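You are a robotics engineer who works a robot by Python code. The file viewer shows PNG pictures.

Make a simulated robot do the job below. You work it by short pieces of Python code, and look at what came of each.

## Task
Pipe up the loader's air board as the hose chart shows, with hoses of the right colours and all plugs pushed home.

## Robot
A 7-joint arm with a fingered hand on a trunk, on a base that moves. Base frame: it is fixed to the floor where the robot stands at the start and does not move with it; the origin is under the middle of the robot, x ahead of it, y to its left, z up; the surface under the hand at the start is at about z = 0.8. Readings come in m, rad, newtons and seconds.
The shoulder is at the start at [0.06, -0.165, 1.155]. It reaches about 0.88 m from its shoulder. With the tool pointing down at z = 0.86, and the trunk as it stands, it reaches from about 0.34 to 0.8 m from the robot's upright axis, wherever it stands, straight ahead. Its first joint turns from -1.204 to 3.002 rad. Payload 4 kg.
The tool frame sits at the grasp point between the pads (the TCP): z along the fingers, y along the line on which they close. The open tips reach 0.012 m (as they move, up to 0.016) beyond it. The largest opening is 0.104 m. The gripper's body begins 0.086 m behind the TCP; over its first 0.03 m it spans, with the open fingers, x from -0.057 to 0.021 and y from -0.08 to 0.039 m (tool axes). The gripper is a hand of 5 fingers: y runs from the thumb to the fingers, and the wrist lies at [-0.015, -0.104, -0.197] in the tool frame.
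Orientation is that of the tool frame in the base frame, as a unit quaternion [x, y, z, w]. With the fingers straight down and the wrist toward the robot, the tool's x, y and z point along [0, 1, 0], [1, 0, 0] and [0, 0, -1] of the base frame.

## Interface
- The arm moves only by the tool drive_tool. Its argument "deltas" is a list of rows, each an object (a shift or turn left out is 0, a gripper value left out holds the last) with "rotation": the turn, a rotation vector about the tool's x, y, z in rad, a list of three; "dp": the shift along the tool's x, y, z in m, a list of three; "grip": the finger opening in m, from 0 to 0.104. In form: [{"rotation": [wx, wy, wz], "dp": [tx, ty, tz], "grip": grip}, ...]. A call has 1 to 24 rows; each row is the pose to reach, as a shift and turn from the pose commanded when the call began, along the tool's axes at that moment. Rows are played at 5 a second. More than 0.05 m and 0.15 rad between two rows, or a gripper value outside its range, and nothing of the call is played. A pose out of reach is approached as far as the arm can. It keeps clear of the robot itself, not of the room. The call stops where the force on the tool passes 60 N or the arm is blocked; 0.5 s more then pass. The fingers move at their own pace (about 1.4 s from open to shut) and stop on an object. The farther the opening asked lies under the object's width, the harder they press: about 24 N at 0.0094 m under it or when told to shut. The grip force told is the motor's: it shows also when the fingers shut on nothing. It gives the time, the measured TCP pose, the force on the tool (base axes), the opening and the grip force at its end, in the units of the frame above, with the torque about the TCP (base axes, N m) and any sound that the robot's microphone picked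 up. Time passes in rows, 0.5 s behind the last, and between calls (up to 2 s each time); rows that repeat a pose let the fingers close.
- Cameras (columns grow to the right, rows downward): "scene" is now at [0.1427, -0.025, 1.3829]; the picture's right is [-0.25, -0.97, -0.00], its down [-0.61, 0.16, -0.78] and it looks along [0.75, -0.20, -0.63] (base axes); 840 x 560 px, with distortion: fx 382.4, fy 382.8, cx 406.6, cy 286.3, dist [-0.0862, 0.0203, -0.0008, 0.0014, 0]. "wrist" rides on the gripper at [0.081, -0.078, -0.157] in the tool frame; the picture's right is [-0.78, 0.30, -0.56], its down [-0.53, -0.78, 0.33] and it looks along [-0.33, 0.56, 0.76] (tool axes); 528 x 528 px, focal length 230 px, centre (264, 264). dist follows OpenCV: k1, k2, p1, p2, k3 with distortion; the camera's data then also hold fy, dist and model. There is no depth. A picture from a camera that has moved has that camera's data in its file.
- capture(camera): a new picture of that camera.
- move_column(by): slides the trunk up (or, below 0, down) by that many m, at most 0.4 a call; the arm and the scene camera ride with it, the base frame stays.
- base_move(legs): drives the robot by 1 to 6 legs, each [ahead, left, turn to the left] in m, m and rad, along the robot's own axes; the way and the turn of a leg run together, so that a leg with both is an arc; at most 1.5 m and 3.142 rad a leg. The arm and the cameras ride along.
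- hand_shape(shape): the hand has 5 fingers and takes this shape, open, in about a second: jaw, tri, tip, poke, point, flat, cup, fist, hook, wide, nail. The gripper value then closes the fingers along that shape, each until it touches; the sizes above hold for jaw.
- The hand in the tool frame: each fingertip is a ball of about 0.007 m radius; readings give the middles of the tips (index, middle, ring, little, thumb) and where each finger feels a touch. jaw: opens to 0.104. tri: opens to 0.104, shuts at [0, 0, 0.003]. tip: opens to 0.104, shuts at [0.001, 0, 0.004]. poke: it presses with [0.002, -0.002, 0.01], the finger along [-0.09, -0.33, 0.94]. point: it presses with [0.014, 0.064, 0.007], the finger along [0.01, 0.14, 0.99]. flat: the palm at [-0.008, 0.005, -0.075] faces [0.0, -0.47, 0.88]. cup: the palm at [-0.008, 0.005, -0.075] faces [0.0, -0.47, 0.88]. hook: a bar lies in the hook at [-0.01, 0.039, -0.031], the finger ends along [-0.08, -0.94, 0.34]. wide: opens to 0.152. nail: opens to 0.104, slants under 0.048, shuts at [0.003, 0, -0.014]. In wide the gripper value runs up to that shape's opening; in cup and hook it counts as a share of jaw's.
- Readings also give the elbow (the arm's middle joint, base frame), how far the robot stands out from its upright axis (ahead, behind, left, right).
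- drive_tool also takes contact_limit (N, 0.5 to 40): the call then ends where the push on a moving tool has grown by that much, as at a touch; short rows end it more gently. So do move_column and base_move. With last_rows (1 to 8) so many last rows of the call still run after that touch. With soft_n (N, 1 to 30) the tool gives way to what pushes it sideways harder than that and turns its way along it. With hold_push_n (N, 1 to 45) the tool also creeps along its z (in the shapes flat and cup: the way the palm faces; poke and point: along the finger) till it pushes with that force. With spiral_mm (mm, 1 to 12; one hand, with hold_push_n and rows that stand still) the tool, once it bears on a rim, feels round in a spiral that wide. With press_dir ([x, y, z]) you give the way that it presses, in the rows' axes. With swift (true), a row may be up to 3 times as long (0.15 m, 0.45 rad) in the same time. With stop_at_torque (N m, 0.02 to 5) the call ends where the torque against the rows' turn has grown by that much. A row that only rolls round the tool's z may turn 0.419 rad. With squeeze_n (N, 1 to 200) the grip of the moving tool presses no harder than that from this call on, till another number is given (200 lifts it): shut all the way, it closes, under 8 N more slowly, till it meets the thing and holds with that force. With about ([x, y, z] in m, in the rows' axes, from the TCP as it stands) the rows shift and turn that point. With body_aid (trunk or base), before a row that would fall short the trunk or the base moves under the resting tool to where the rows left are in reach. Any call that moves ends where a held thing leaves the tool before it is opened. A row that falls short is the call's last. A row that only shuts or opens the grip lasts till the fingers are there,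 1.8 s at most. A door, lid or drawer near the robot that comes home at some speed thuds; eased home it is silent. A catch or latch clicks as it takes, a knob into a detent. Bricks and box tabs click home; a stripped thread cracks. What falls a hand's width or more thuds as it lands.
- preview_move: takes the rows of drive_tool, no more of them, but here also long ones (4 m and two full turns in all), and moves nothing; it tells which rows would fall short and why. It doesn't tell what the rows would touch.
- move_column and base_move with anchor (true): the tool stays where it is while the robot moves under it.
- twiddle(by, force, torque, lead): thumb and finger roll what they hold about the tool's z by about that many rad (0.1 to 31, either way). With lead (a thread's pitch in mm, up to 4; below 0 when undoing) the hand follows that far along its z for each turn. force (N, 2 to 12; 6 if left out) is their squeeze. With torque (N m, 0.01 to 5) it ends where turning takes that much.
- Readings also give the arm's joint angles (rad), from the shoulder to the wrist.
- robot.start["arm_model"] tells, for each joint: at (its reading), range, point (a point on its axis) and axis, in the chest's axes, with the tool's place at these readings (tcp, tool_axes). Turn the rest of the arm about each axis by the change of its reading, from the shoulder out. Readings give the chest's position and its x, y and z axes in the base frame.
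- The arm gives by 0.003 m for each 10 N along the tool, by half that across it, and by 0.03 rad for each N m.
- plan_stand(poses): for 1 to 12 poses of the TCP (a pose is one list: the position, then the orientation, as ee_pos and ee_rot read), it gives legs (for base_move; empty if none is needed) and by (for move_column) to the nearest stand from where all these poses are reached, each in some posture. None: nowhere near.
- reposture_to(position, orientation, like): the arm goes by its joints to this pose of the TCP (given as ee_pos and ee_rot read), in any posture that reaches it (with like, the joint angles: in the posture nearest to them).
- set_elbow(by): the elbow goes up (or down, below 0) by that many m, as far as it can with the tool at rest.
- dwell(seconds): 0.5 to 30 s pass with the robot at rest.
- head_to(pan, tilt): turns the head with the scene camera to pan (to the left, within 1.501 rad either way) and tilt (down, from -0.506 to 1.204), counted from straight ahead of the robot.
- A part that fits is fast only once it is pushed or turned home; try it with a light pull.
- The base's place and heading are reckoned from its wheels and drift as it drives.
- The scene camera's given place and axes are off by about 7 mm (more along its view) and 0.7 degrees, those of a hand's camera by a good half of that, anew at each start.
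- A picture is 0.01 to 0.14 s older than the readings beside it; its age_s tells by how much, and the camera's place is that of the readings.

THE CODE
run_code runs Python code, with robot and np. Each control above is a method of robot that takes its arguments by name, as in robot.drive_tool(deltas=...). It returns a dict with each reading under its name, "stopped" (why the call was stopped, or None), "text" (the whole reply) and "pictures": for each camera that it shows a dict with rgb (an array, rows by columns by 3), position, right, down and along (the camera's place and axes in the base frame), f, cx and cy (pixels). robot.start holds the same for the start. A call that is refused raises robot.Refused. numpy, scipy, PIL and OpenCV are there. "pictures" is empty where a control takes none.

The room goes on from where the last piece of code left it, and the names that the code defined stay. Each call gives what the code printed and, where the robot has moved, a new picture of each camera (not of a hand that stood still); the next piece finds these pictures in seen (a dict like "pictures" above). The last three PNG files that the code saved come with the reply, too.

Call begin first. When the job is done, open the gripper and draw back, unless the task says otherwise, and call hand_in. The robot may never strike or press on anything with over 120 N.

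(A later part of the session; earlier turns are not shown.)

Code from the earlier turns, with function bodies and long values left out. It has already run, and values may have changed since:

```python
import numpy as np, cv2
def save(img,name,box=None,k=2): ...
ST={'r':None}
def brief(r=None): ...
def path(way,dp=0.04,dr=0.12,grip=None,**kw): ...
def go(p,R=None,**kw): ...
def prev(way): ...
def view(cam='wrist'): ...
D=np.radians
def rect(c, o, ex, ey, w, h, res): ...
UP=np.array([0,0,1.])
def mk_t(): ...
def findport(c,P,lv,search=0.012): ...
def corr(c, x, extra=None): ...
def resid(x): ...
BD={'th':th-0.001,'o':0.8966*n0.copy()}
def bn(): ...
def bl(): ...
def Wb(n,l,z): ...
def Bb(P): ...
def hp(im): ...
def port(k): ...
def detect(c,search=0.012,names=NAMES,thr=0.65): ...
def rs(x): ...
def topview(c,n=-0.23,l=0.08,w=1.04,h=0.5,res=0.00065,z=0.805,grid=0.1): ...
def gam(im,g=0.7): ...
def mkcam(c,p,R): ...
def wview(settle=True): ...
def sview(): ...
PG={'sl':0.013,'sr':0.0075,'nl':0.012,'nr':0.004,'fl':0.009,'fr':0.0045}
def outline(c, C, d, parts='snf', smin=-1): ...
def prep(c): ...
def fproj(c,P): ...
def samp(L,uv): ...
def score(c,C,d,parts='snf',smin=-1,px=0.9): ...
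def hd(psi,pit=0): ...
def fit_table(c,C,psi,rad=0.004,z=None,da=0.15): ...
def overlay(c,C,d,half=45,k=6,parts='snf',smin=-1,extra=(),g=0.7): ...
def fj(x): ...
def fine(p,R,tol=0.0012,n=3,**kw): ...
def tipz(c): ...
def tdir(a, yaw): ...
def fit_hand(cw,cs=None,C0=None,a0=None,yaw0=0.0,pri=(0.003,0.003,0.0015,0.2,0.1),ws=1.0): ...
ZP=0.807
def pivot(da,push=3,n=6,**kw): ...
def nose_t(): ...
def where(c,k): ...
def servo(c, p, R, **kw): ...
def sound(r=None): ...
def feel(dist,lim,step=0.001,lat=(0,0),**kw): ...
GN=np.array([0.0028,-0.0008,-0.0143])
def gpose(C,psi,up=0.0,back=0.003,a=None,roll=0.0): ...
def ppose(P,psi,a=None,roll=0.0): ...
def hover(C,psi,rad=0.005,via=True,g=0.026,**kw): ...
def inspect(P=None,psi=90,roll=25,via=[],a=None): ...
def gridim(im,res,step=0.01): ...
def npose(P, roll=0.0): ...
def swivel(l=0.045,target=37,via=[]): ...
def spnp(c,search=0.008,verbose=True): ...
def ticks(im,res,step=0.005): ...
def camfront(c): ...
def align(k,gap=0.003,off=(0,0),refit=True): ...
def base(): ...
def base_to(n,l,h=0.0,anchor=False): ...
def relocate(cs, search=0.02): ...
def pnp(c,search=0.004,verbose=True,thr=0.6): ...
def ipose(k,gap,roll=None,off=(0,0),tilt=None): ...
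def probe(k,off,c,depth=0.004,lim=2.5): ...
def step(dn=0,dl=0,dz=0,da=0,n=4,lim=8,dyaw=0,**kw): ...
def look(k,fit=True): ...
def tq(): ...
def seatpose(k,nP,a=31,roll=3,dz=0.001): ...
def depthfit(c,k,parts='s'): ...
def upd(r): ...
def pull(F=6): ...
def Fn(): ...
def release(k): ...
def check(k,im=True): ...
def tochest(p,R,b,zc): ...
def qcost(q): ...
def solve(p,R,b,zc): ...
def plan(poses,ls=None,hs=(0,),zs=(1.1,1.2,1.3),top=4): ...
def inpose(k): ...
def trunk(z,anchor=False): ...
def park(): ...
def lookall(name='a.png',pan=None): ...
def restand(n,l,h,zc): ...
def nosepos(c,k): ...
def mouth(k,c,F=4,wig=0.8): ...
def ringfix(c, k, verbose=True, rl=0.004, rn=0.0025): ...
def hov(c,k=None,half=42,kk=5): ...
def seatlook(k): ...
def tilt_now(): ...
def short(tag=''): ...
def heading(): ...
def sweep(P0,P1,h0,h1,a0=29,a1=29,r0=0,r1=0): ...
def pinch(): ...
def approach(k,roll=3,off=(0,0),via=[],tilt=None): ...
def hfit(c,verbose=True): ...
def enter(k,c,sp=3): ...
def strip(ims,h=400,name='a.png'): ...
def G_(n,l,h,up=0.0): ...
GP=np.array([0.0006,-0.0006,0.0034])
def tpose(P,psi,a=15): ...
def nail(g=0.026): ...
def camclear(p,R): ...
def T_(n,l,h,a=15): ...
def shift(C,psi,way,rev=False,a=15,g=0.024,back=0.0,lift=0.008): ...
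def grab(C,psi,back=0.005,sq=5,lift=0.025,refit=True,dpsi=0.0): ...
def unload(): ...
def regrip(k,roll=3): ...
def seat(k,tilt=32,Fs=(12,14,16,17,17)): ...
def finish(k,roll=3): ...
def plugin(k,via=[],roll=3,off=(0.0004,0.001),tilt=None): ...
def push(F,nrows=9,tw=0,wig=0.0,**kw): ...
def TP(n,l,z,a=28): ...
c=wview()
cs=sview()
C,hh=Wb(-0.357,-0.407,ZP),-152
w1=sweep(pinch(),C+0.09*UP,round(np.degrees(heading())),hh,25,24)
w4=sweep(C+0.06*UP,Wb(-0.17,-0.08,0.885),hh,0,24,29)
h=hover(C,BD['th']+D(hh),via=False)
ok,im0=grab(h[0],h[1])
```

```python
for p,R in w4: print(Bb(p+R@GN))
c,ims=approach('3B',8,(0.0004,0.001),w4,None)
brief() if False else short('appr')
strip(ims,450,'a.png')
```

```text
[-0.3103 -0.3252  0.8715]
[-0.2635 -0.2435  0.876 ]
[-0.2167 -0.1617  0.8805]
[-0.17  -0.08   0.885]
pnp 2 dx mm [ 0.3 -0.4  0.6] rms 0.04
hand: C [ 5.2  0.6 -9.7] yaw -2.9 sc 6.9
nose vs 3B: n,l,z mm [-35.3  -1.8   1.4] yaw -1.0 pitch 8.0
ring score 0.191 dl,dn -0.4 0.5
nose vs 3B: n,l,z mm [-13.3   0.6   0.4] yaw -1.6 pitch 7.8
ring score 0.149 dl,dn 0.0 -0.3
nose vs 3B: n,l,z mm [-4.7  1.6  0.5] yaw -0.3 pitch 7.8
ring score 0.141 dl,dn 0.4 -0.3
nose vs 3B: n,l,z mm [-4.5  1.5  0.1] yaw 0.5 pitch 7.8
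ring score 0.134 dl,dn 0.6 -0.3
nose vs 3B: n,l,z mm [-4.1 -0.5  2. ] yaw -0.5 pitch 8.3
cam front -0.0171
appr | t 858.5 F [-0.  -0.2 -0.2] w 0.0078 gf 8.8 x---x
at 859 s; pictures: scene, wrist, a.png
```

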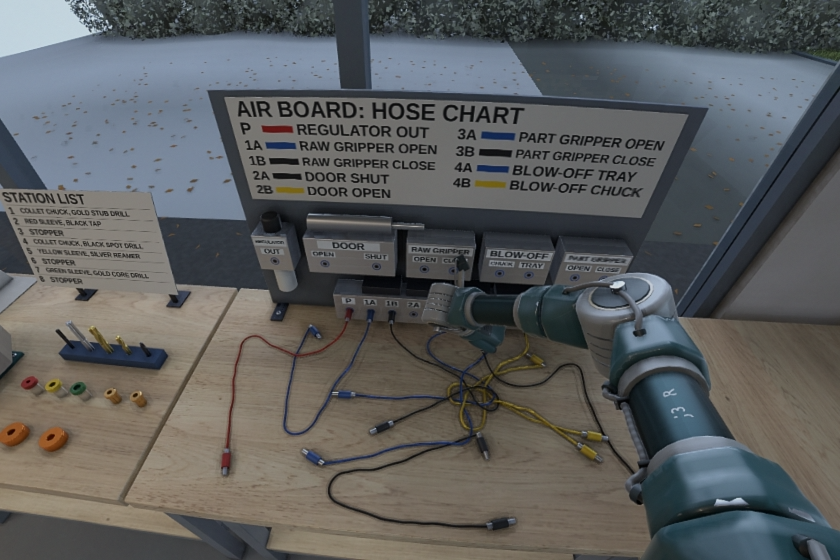

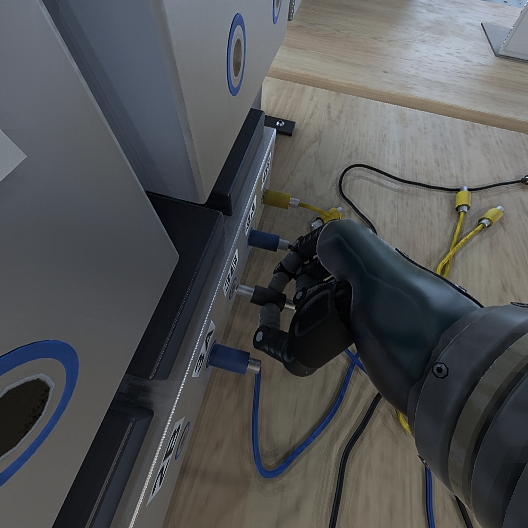

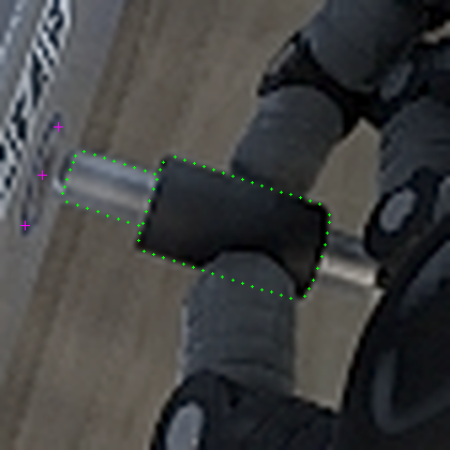

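```python
c,e=enter('3B',c);ims=[hov(c,'3B')]
if e[0]>=0.002:
    ok,i2=finish('3B',8);ims+=i2[-2:];print(ok)
strip(ims,400,'a.png')
```

```text
feel moved [ 5.   0.3 -0.3] stop=False | t 859.8 F [-0.3  0.1 -0.8] w 0.0083 gf 11.5 x---x
   >> 877.0 the tool went since the first touch: [0.0051, -0.0026, 0.0009]
None | t 877.0 F [-5.3 -0.7  0.6] w 0.006 gf 23.8 x---x
hand: C [  2.6   0.5 -10.7] yaw -9.4 sc 6.0
nose vs 3B: n,l,z mm [6.5 1.6 3.5] yaw 3.7 pitch 11.2
   gap 6.4 sc 4.2 pinch [-20.    1.7   1.4] tq [ 0.    0.03 -0.06] cam -0.0107
step [-0.  -2.   1.2] stop=False | t 878.0 F [-9.  -2.1 -0.2] w 0.006 gf 24.1 x---x
push 12: [ 3.2  0.4 -0.7]  | t 881.6 F [-10.8  -1.1   1.4] w 0.006 gf 24.1 x---x
   gap 4.8 sc 6.5 pinch [-17.    0.8   1.8] tq [-0.04  0.08 -0.05] cam -0.0078
   >> 885.4 heard: snap
push 14: [3.1 0.5 0.3]  | t 885.4 F [-15.5  -0.5   2.2] w 0.0064 gf 24.1 x---x
   gap 0.2 sc 6.3 pinch [-13.3   1.3   2.1] tq [-0.04  0.08 -0.12] cam -0.0039
push 15: [-0.4  0.1 -0. ]  | t 887.4 F [-15.   -2.1   2.1] w 0.0069 gf 23.9 x---x
   gap 2.0 sc 6.9 pinch [-13.3   1.2   2.3] tq [-0.09  0.06 -0.12] cam -0.0047
step [-0.9 -0.5 -0. ] stop=False | t 888.2 F [-1.9 -0.5  1.4] w 0.0058 gf 24.3 x---x
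released | t 891.1 F [-0.1  0.1  0.9] w 0.02 gf 0.1 
pnp 4 dx mm [-0.7  0.2  0.2] rms 0.03
CHECK 3B gap 1.2 sc 7.6
True
at 893 s; pictures: scene, wrist, a.png
```

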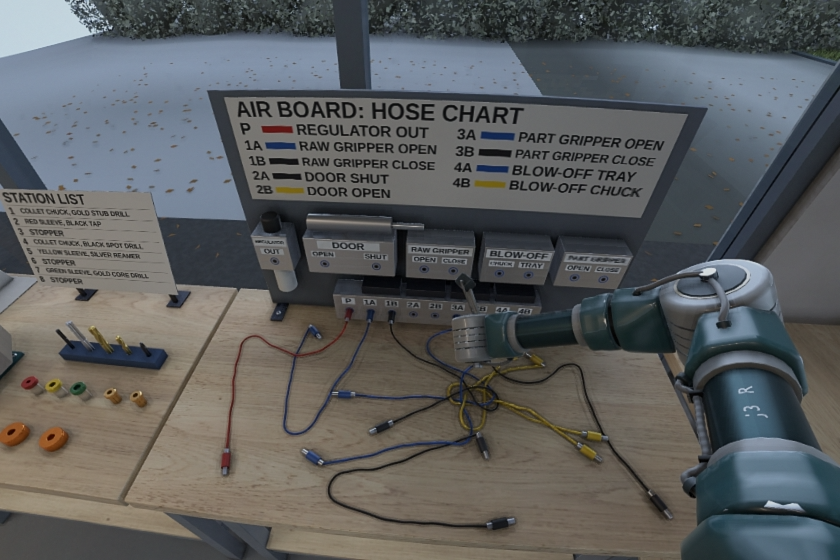

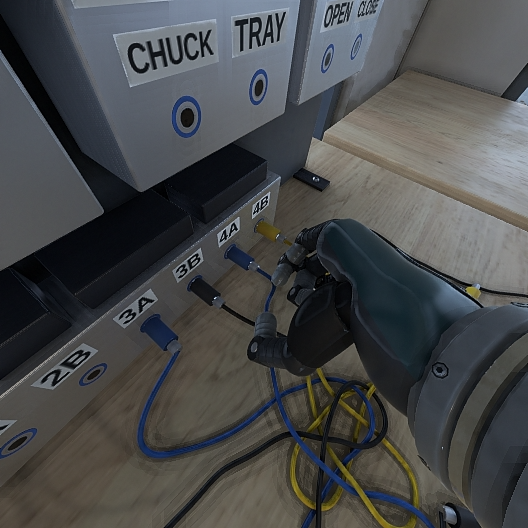

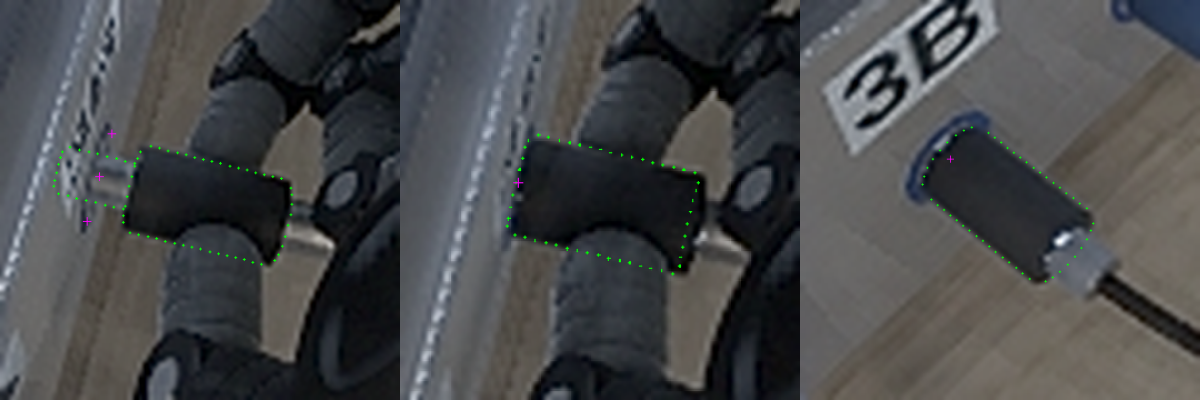

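```python
lookall()
```

```text
at 893 s; pictures: a.png
```

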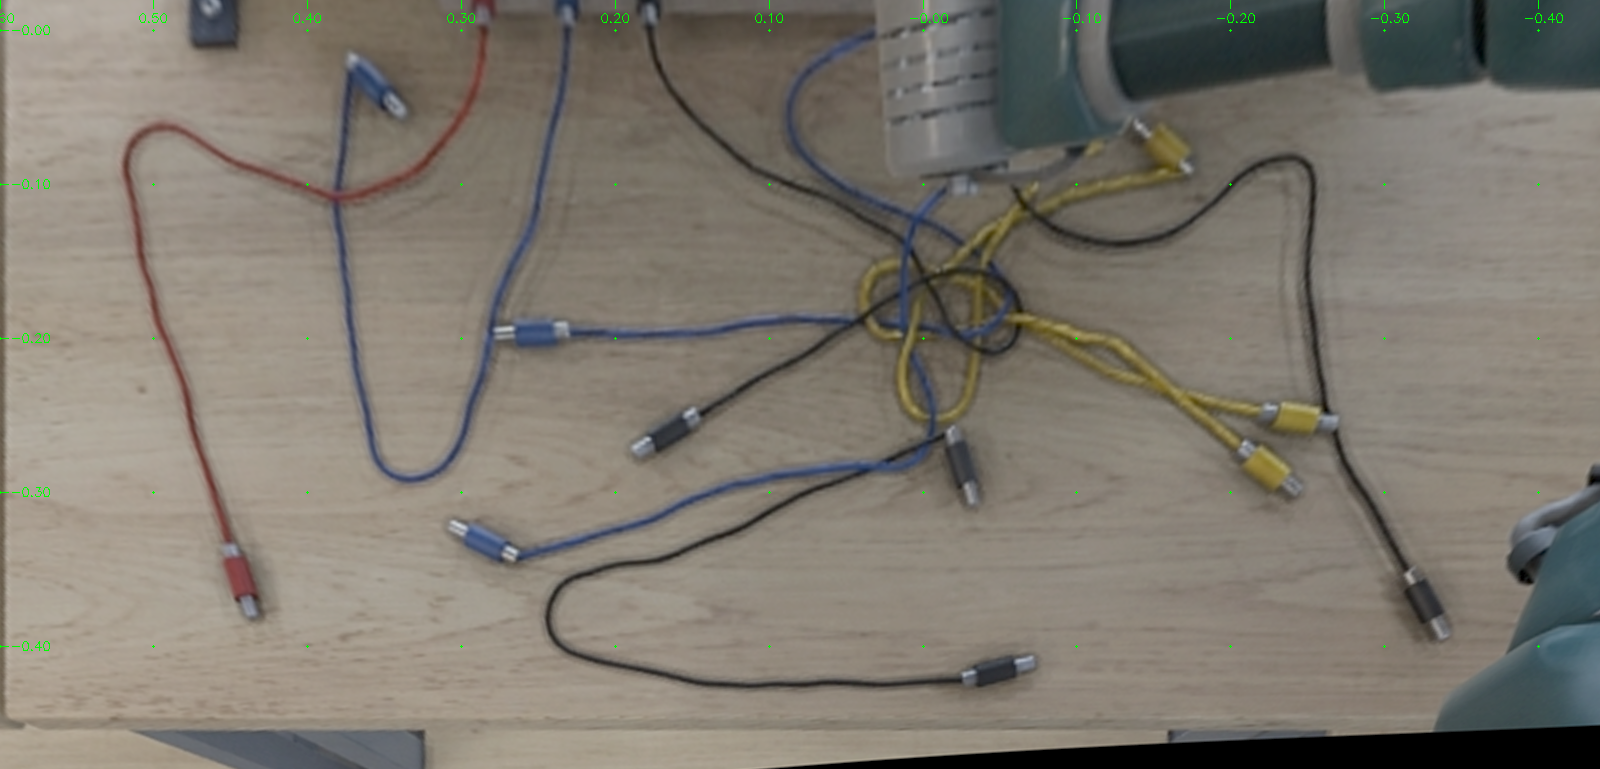

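```python
go(*ppose(Wb(-0.13,-0.2,0.93),BD['th']+D(10),D(29)))
c=pnp(wview());save(gam(topview(c,n=(-0.32,0.02),l=(0.1,-0.32),res=0.0004)) if False else gam(c['rgb']),'b.png',k=2)
```

```text
pnp 2 dx mm [-0.8 -0.5 -0. ] rms 0.01
at 895 s; pictures: scene, wrist, b.png
```

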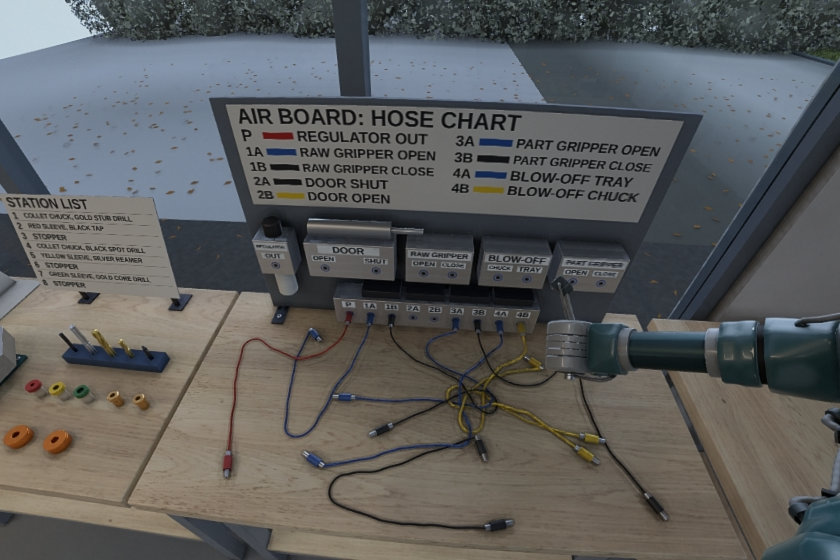

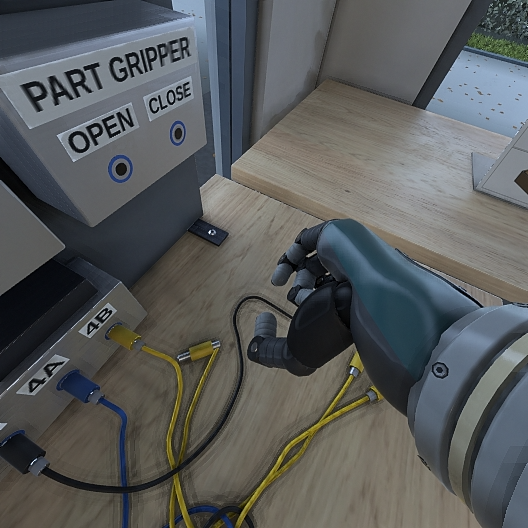

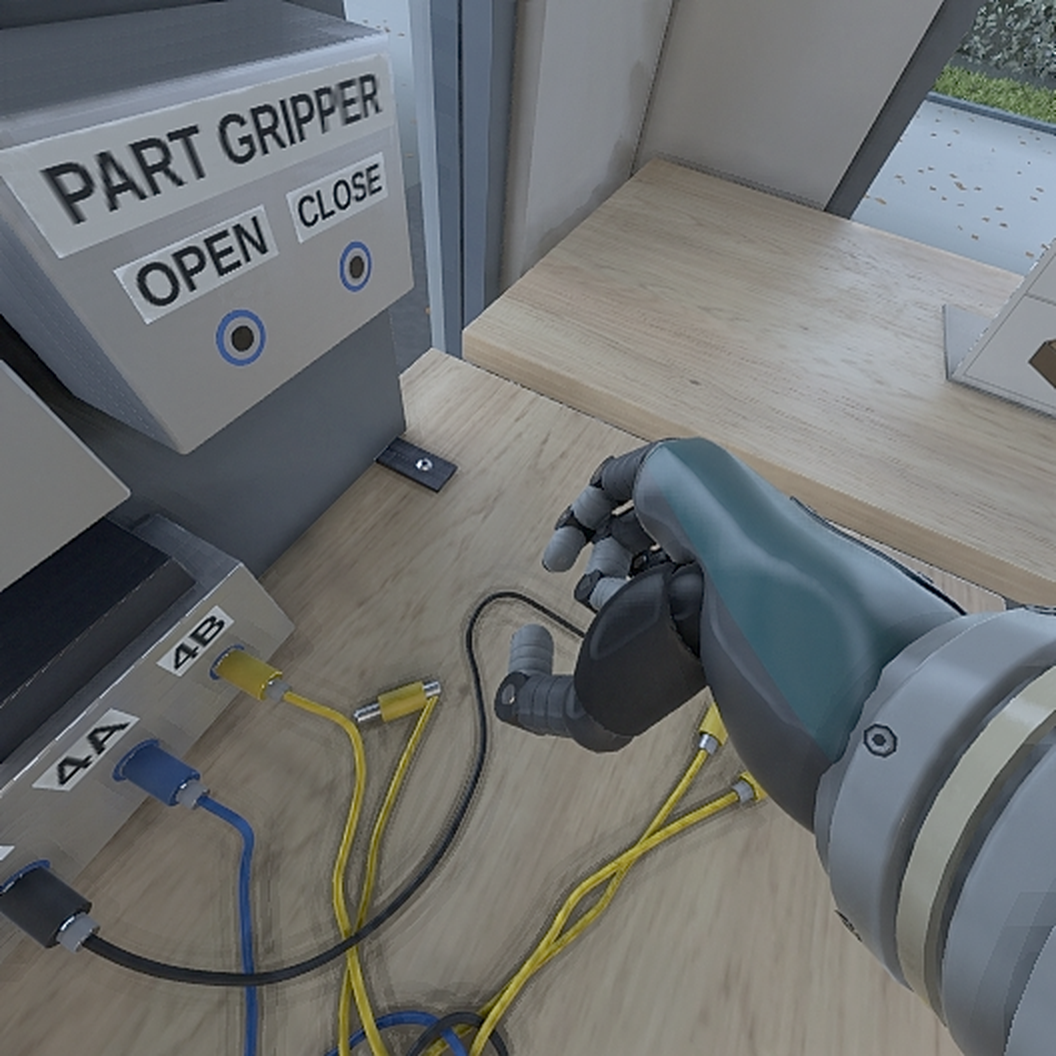

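```python
save(gam(topview(c,-0.11,-0.16,0.32,0.24,0.0003,0.805,0.02)),'a.png',k=1)
Cy,py,sc=fit_table(c,Wb(-0.076,-0.158,ZP),BD['th']+D(48),rad=0.008);print(Bb(Cy),np.degrees(py-BD['th']),sc)
print(PG, GN, GP)
```

```text
[-0.0759 -0.1585  0.807 ] 49.02938753231391 9.107504844665527
{'sl': 0.0125, 'sr': 0.0073, 'nl': 0.013, 'nr': 0.0039, 'fl': 0.009, 'fr': 0.0042} [ 0.0028 -0.0008 -0.0143] [ 0.0006 -0.0006  0.0034]
at 895 s; pictures: a.png
```

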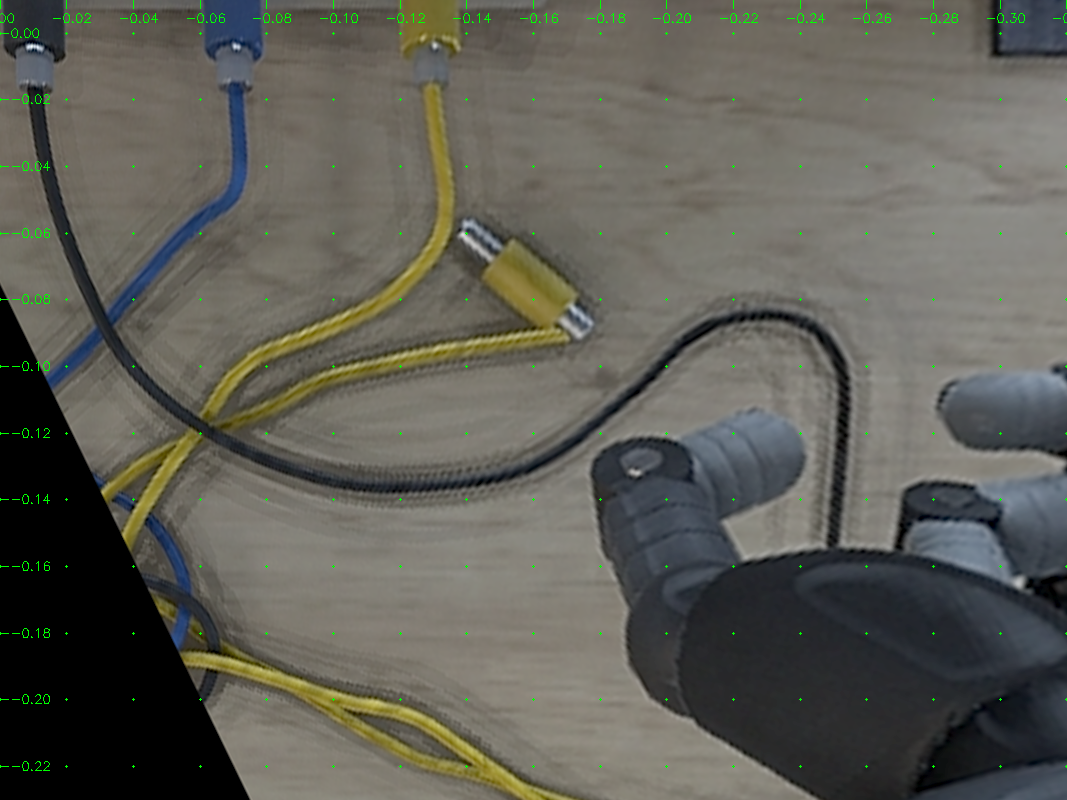

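```python
A=D(27)
print(base(), ST['r']['joints'] if 'joints' in ST['r'] else list(ST['r'].keys()))
way=[tpose(Wb(-0.076,-0.158,0.87),BD['th']+D(49),15),T_(-0.076,-0.158,49),tpose(Wb(-0.1,-0.22,0.84),BD['th']+D(10),15),T_(-0.14,-0.34,-40),G_(-0.14,-0.34,-40),ppose(Wb(-0.12,-0.2,0.92),BD['th']+D(-10),D(27)),ppose(Wb(-0.08,-0.06,0.98),BD['th'],D(27)),inpose('CHUCK')]
print(prev(way))
print([camclear(*w) for w in way])
```

```text
[-0.7427  0.0769  0.2485] ['stopped', 'text', 't', 'ee_pos', 'ee_rot', 'ft_force', 'mean force', 'torque', 'gripper_width', 'grip_force', 'shape', 'fingertips', 'joint angles', 'elbow', 'trunk travel left (down, up)', 'robot x, y, heading', 'stands out', 'chest position', 'chest axes', 'head pan, tilt', 'pictures']
every row is in reach
fingertips at the last pose, as now bent (base frame): [[0.835, -0.294, 0.987], [0.818, -0.267, 1.014], [0.802, -0.259, 1.016], [0.789, -0.255, 1.018], [0.845, -0.255, 0.989]]
[(np.float64(-0.1005), np.float64(-0.075), np.float64(1.046)), (np.float64(-0.1005), np.float64(-0.075), np.float64(0.986)), (np.float64(-0.0644), np.float64(-0.133), np.float64(1.016)), (np.float64(-0.0461), np.float64(-0.302), np.float64(0.986)), (np.float64(-0.0726), np.float64(-0.28), np.float64(0.97)), (np.float64(-0.0869), np.float64(-0.121), np.float64(1.083)), (np.float64(-0.061), np.float64(0.021), np.float64(1.143)), (np.float64(0.0152), np.float64(0.021), np.float64(1.154))]
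at 895 s; pictures: scene, wrist
```

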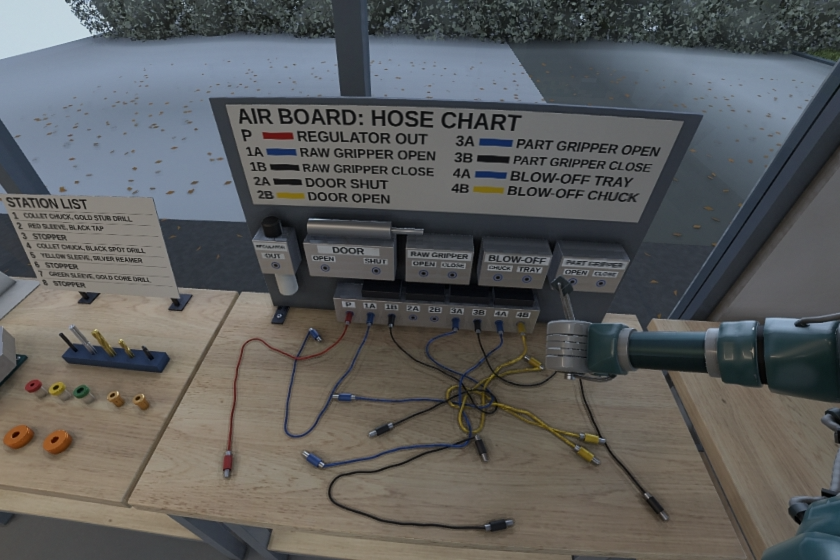

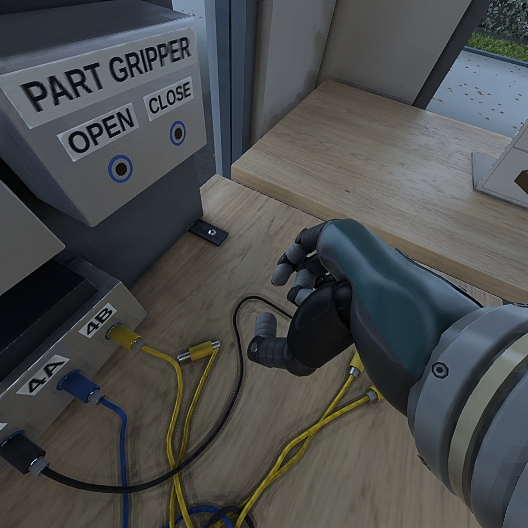

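```python
ok,im=shift(Cy,py,[(-0.085,-0.19,15,0.025),(-0.11,-0.26,-20,0.03),(-0.14,-0.335,-40,0.012)],g=0.021,back=-0.005)
print(ok);strip([im],400,'b.png');cs=lookall()
```

```text
fit [-0.0771 -0.1589  0.807 ] 48.8 5.9
down | t 907.4 F [-0.   0.6  2.7] w 0.022 gf 0.1 x---x
shut | t 909.1 F [-0.6  0.4  3.6] w 0.0042 gf 3.5 x---x
moved | t 913.3 F [-0.6  1.8 -0.8] w 0.0042 gf 2.9 x---x
STOPPED: stopped in row 3: the held thing left the tool; the commanded pose is now the measured one
True
at 917 s; pictures: scene, wrist, b.png, a.png
```

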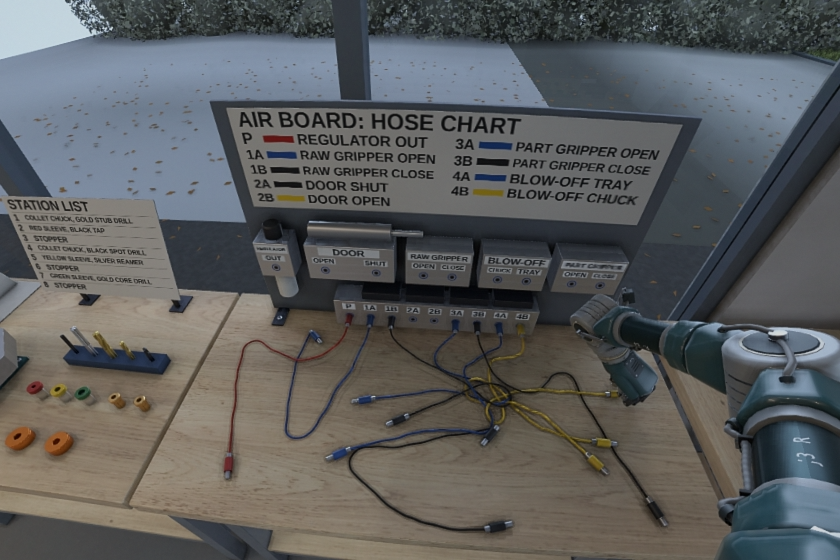

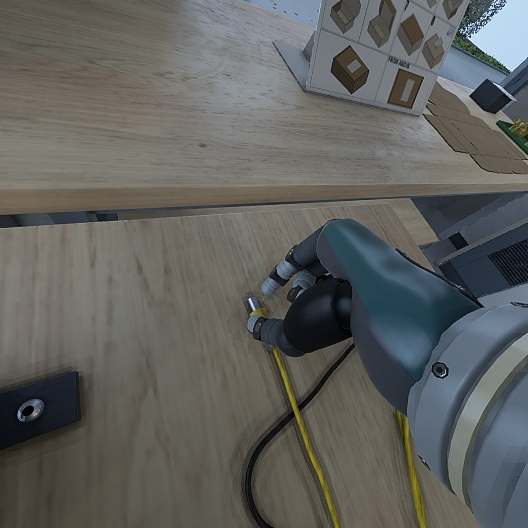

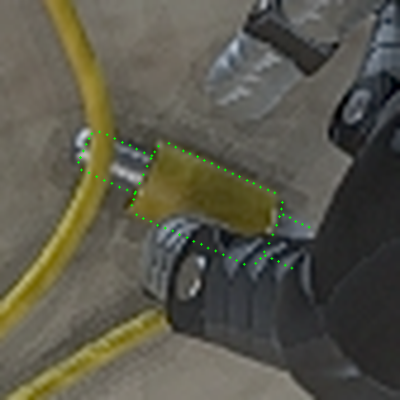

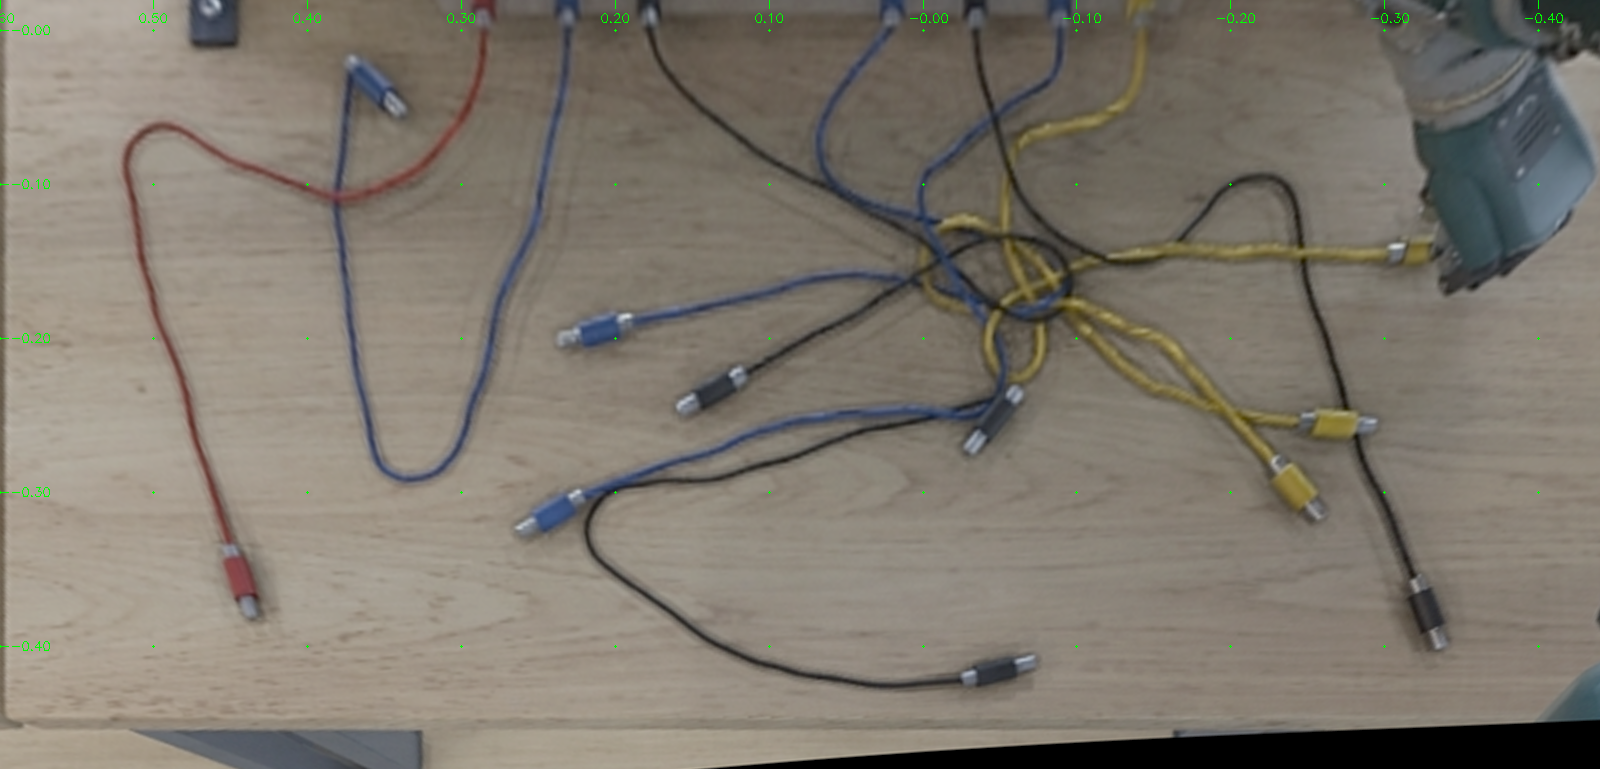

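```python
WR=np.array([-0.015,-0.104,-0.197])
def wristn(p,R): return np.round(Bb(p+R@WR),3)
go(*ppose(Wb(-0.17,-0.33,0.89),BD['th']+D(-45),D(27)));nail()
C=Wb(-0.143,-0.325,ZP);psi=BD['th']+D(-88)
w=gpose(C,psi+D(18),0.025);print(wristn(*w),camclear(*w),prev([w]))
go(*w,grip=0.026,contact_limit=4)
c=wview();C,psi,sc=fit_table(c,C,psi,rad=0.008);print(Bb(C),np.degrees(psi-BD['th']),sc)
strip([overlay(c,C,hd(psi),60,4)],500,'a.png')
```

```text
[-0.081 -0.194  0.987] (np.float64(-0.0531), np.float64(-0.301), np.float64(0.995)) every row is in reach
fingertips at the last pose, as now bent (base frame): [[0.631, -0.502, 0.831], [0.653, -0.475, 0.855], [0.654, -0.457, 0.856], [0.654, -0.444, 0.856], [0.672, -0.498, 0.832]]
[-0.1418 -0.3233  0.807 ] -83.45249178455278 8.637770652770996
at 925 s; pictures: scene, wrist, a.png
```

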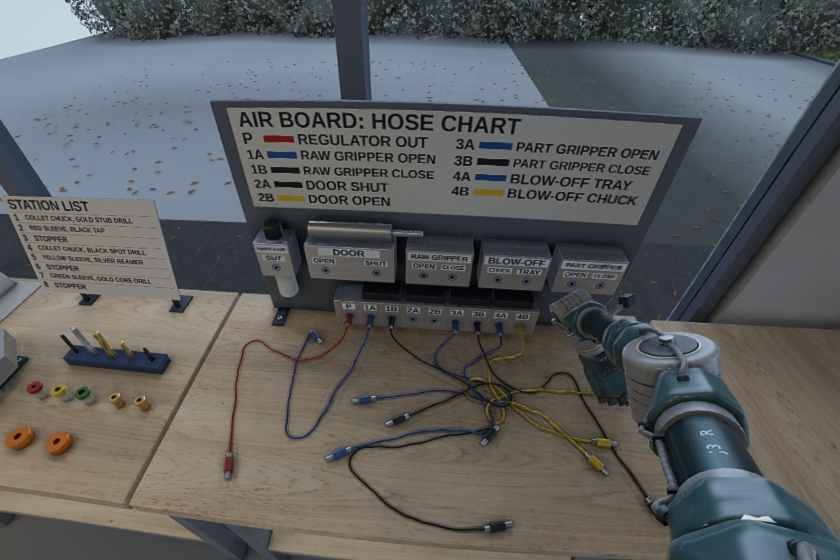

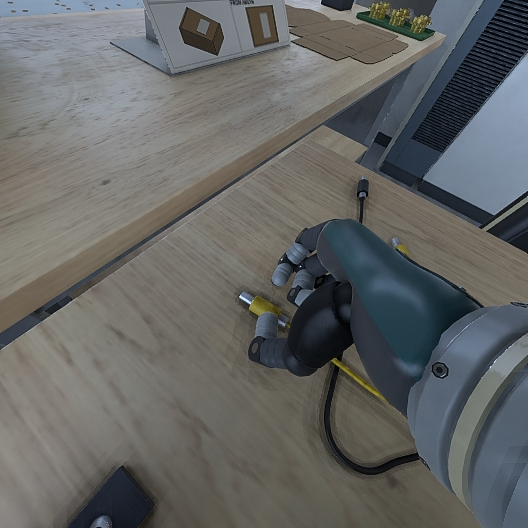

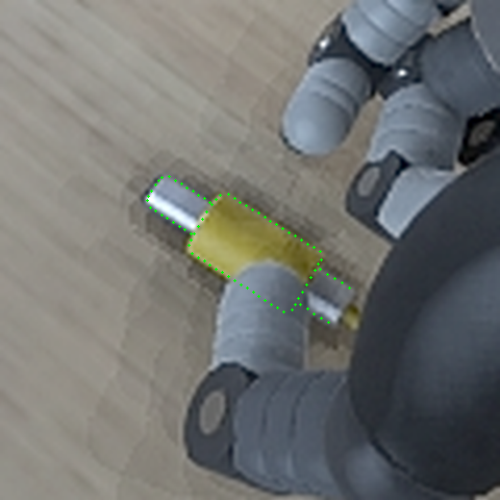

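```python
A=D(25)
print(wristn(*gpose(C,psi+D(12),0.0)))
ok,im0=grab(C,psi,dpsi=12);print(ok)
strip([im0],400,'a.png')
```

```text
[-0.075 -0.199  0.965]
fit [-0.141 -0.324  0.807] -84.3 9.2
   >> 928.1 out of reach, approached as far as the arm can: row 2 (row 2: the arm is stretched; short by 0.005 m and 0.017 rad)
   >> 929.5 out of reach, approached as far as the arm can: row 4 (row 4: the arm is stretched; short by 0.004 m and 0.0 rad)
   >> 930.5 out of reach, approached as far as the arm can: row 3 (row 3: the arm is stretched; short by 0.0 m and 0.0 rad)
down | t 930.5 F [0. 0. 0.] w 0.0267 gf 0.1 
tips too high 0.8133384756515175
False
at 932 s; pictures: scene, wrist, a.png
```

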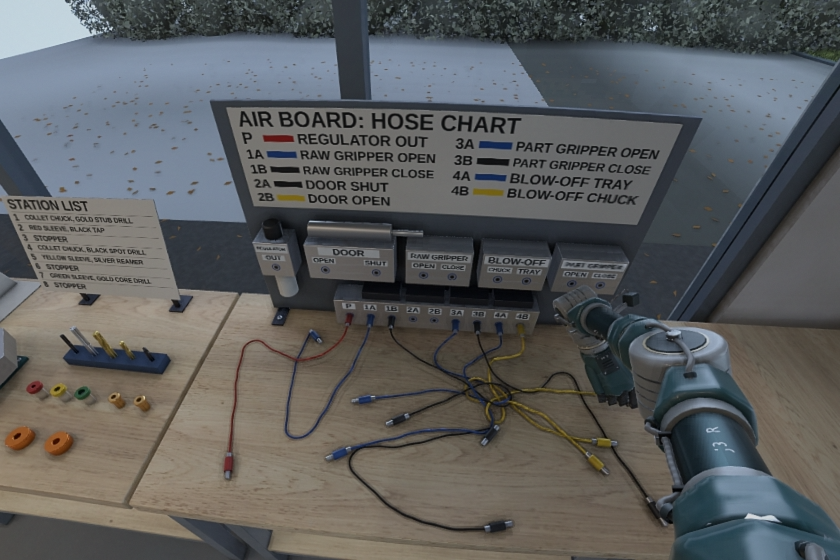

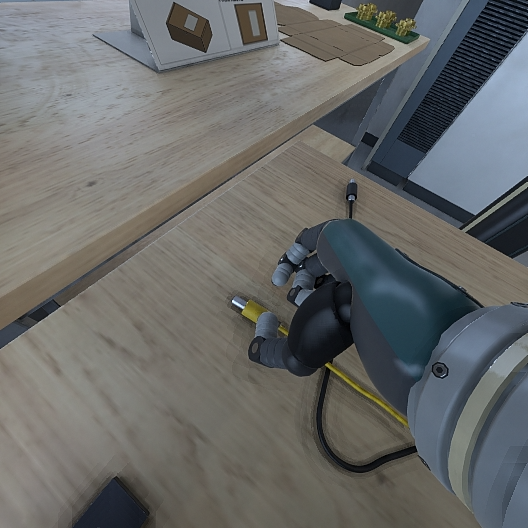

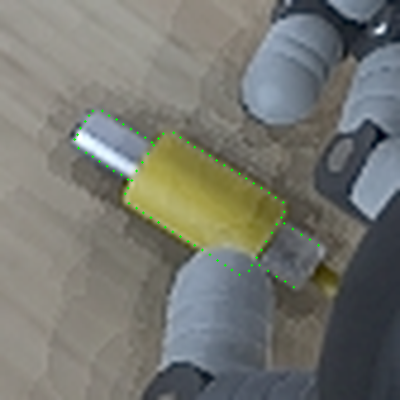

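```python
print(ST['r']['chest position'],ST['r']['joint angles'])
r=upd(robot.move_column(by=-0.09,anchor=True));print(r['stopped'],ST['r']['chest position'],ST['r']['joint angles'],ST['r']['elbow'])
C=Wb(-0.141,-0.324,ZP);psi=BD['th']+D(-84)
print(prev([gpose(C,psi+D(12),-0.004),ppose(Wb(-0.14,-0.22,0.9),BD['th']+D(-30),D(27)),ppose(Wb(-0.08,-0.06,0.98),BD['th'],D(27)),inpose('CHUCK')]))
```

```text
[0.1734, 0.0307, 1.2919] [1.124, 0.658, -1.826, 0.518, -1.77, 1.606, 0.044]
None [0.1731, 0.031, 1.2034] [1.293, 0.864, -1.784, 0.894, -1.829, 1.791, 0.15] [0.4537, -0.3758, 1.1342]
every row is in reach
fingertips at the last pose, as now bent (base frame): [[0.836, -0.295, 0.985], [0.82, -0.267, 1.013], [0.803, -0.259, 1.015], [0.791, -0.255, 1.017], [0.846, -0.255, 0.988]]
at 934 s; pictures: scene, wrist
```

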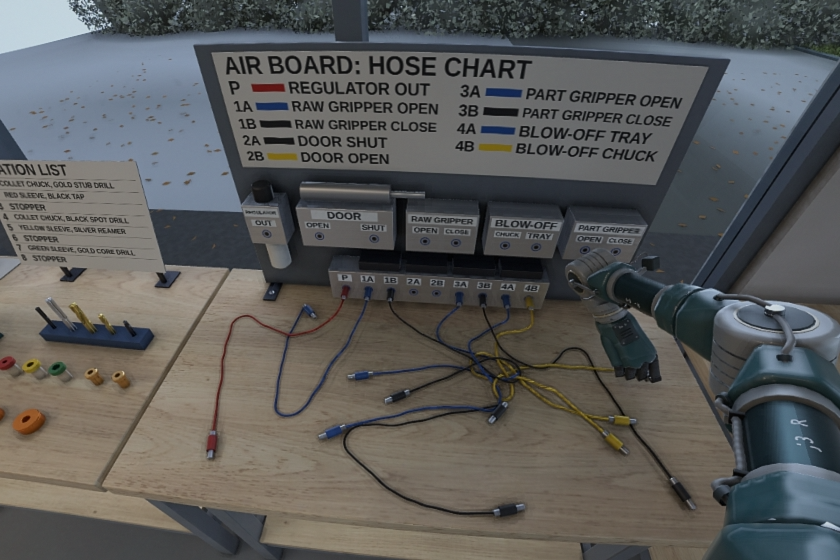

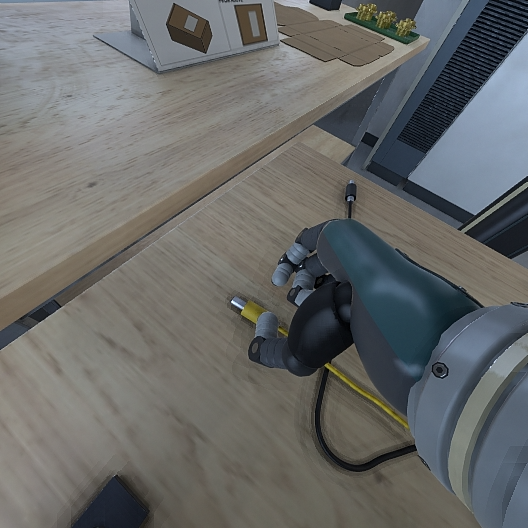

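```python
go(*gpose(C,psi+D(12),0.022),grip=0.026,contact_limit=4)
c=wview();C,psi,sc=fit_table(c,C,psi,rad=0.005);print(Bb(C),np.degrees(psi-BD['th']),sc)
ok,im0=grab(C,psi,dpsi=12);print(ok)
strip([im0],400,'a.png')
```

```text
[-0.1415 -0.3235  0.807 ] -84.20596704549492 8.31296157836914
fit [-0.1409 -0.3234  0.807 ] -84.5 8.6
down | t 941.3 F [-0.1  0.7  2.7] w 0.0268 gf 0.0 ----x
lift (tips z 0.8080) | t 945.5 F [ 0.4  0.3 -0.2] w 0.0087 gf 4.9 x---x
hand: C [ 6.6  0.5 -9.2] yaw 5.8 sc 7.8
True
at 946 s; pictures: scene, wrist, a.png
```

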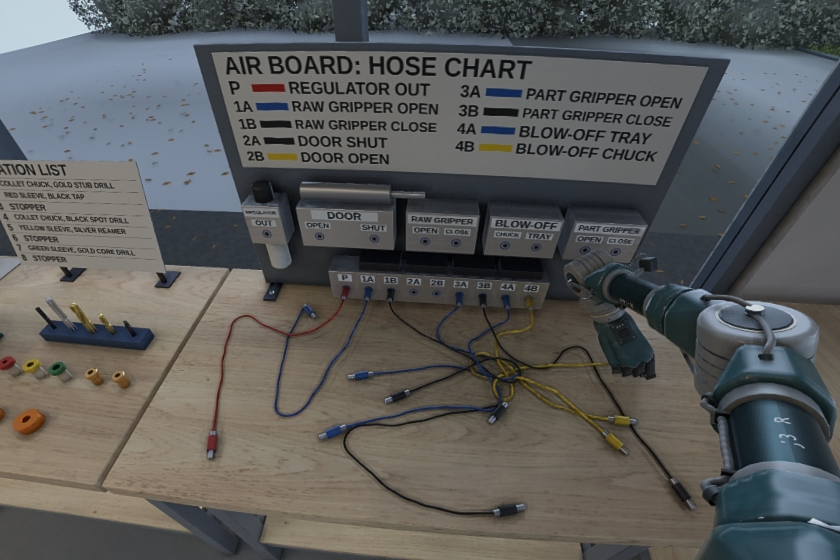

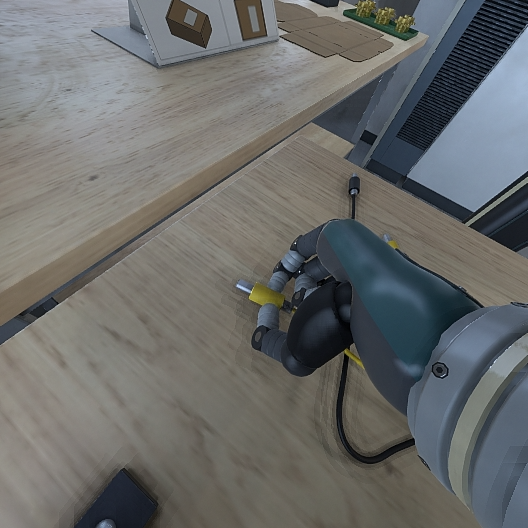

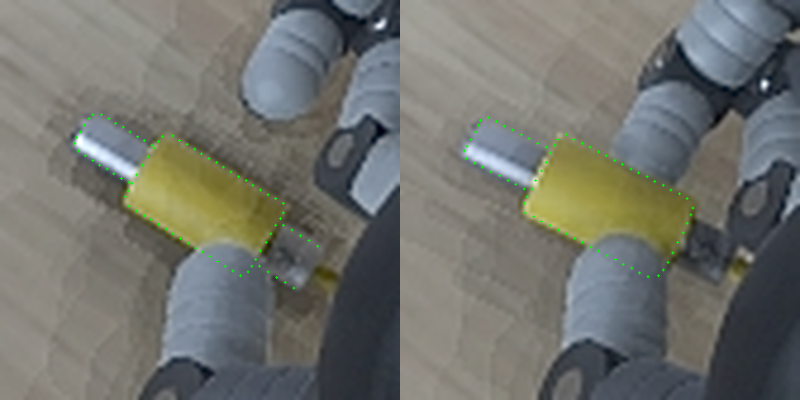

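```python
def carry(pts,lim=5):
    for n,l,z,h in pts:
        ok=go(*ppose(Wb(n,l,z),BD['th']+D(h),D(27)),dp=0.025,dr=0.1);short(f'at {n},{l},{z},{h}')
        if not ok or np.linalg.norm(ST['r']['ft_force'])>lim or ST['r']['gripper_width']<0.004: return False
    return True
ok=carry([(-0.16,-0.26,0.87,-45),(-0.14,-0.15,0.93,-15),(-0.085,-0.06,0.985,0)]);print(ok)
c=pnp(wview());hfit(c);where(c,'CHUCK');strip([hov(c,'CHUCK')],450,'a.png')
```

```text
at -0.16,-0.26,0.87,-45 | t 947.0 F [ 0.3 -0.7 -0.4] w 0.0085 gf 5.4 x---x
at -0.14,-0.15,0.93,-15 | t 948.7 F [-0.1  0.6 -0.4] w 0.0085 gf 5.3 x---x
at -0.085,-0.06,0.985,0 | t 950.2 F [-0.2 -0.1 -0.4] w 0.0085 gf 5.3 x---x
True
pnp 5 dx mm [0.2 0.6 0.8] rms 0.07
hand: C [ 6.3  0.8 -9.3] yaw 4.1 sc 6.4
nose vs CHUCK: n,l,z mm [-55.3  -9.2   0.3] yaw -4.6 pitch 6.1
at 951 s; pictures: scene, wrist, a.png
```

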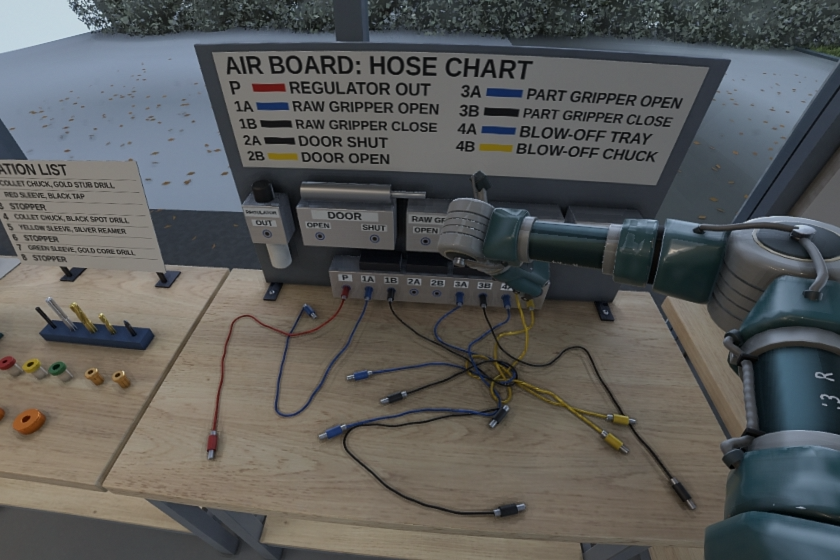

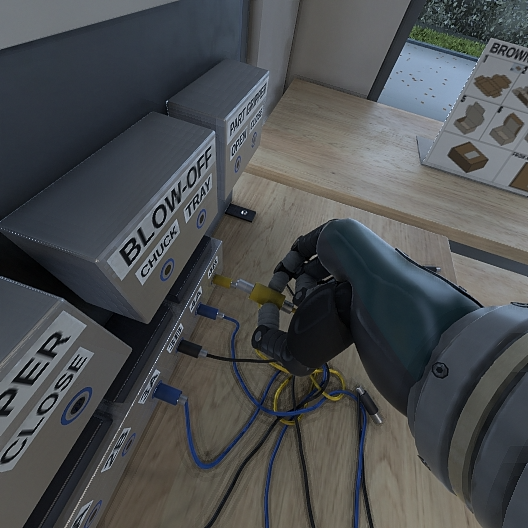

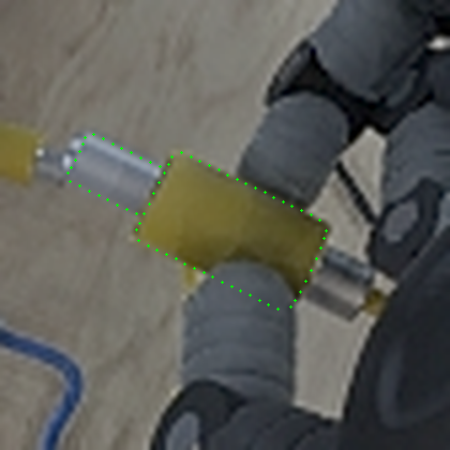

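```python
c,ims=approach('CHUCK',3,(0.0004,0.001),[],None);short('appr');print(ST['r']['joint angles'])
strip(ims,450,'a.png')
```

```text
pnp 6 dx mm [-0.2 -0.1  1. ] rms 0.06
hand: C [ 5.9  1.  -9.5] yaw 1.8 sc 6.5
nose vs CHUCK: n,l,z mm [-36.    0.9   0.4] yaw 1.7 pitch 6.0
ring score 0.172 dl,dn 0.2 0.5
nose vs CHUCK: n,l,z mm [-13.5  -0.7   0. ] yaw -0.7 pitch 5.9
ring score 0.117 dl,dn 0.0 0.2
nose vs CHUCK: n,l,z mm [-4.5 -1.3  0.6] yaw -0.4 pitch 6.0
ring score 0.114 dl,dn 0.0 0.2
nose vs CHUCK: n,l,z mm [-4.8  0.7  1.8] yaw 0.1 pitch 6.0
ring score 0.11 dl,dn 1.0 -0.0
nose vs CHUCK: n,l,z mm [-4.4  1.3  0.3] yaw 1.4 pitch 6.0
cam front -0.0208
appr | t 957.2 F [ 0.   0.3 -0.6] w 0.0083 gf 8.9 x---x
[1.621, 0.716, -1.813, 1.456, -2.194, 1.66, -0.417]
at 957 s; pictures: scene, wrist, a.png
```

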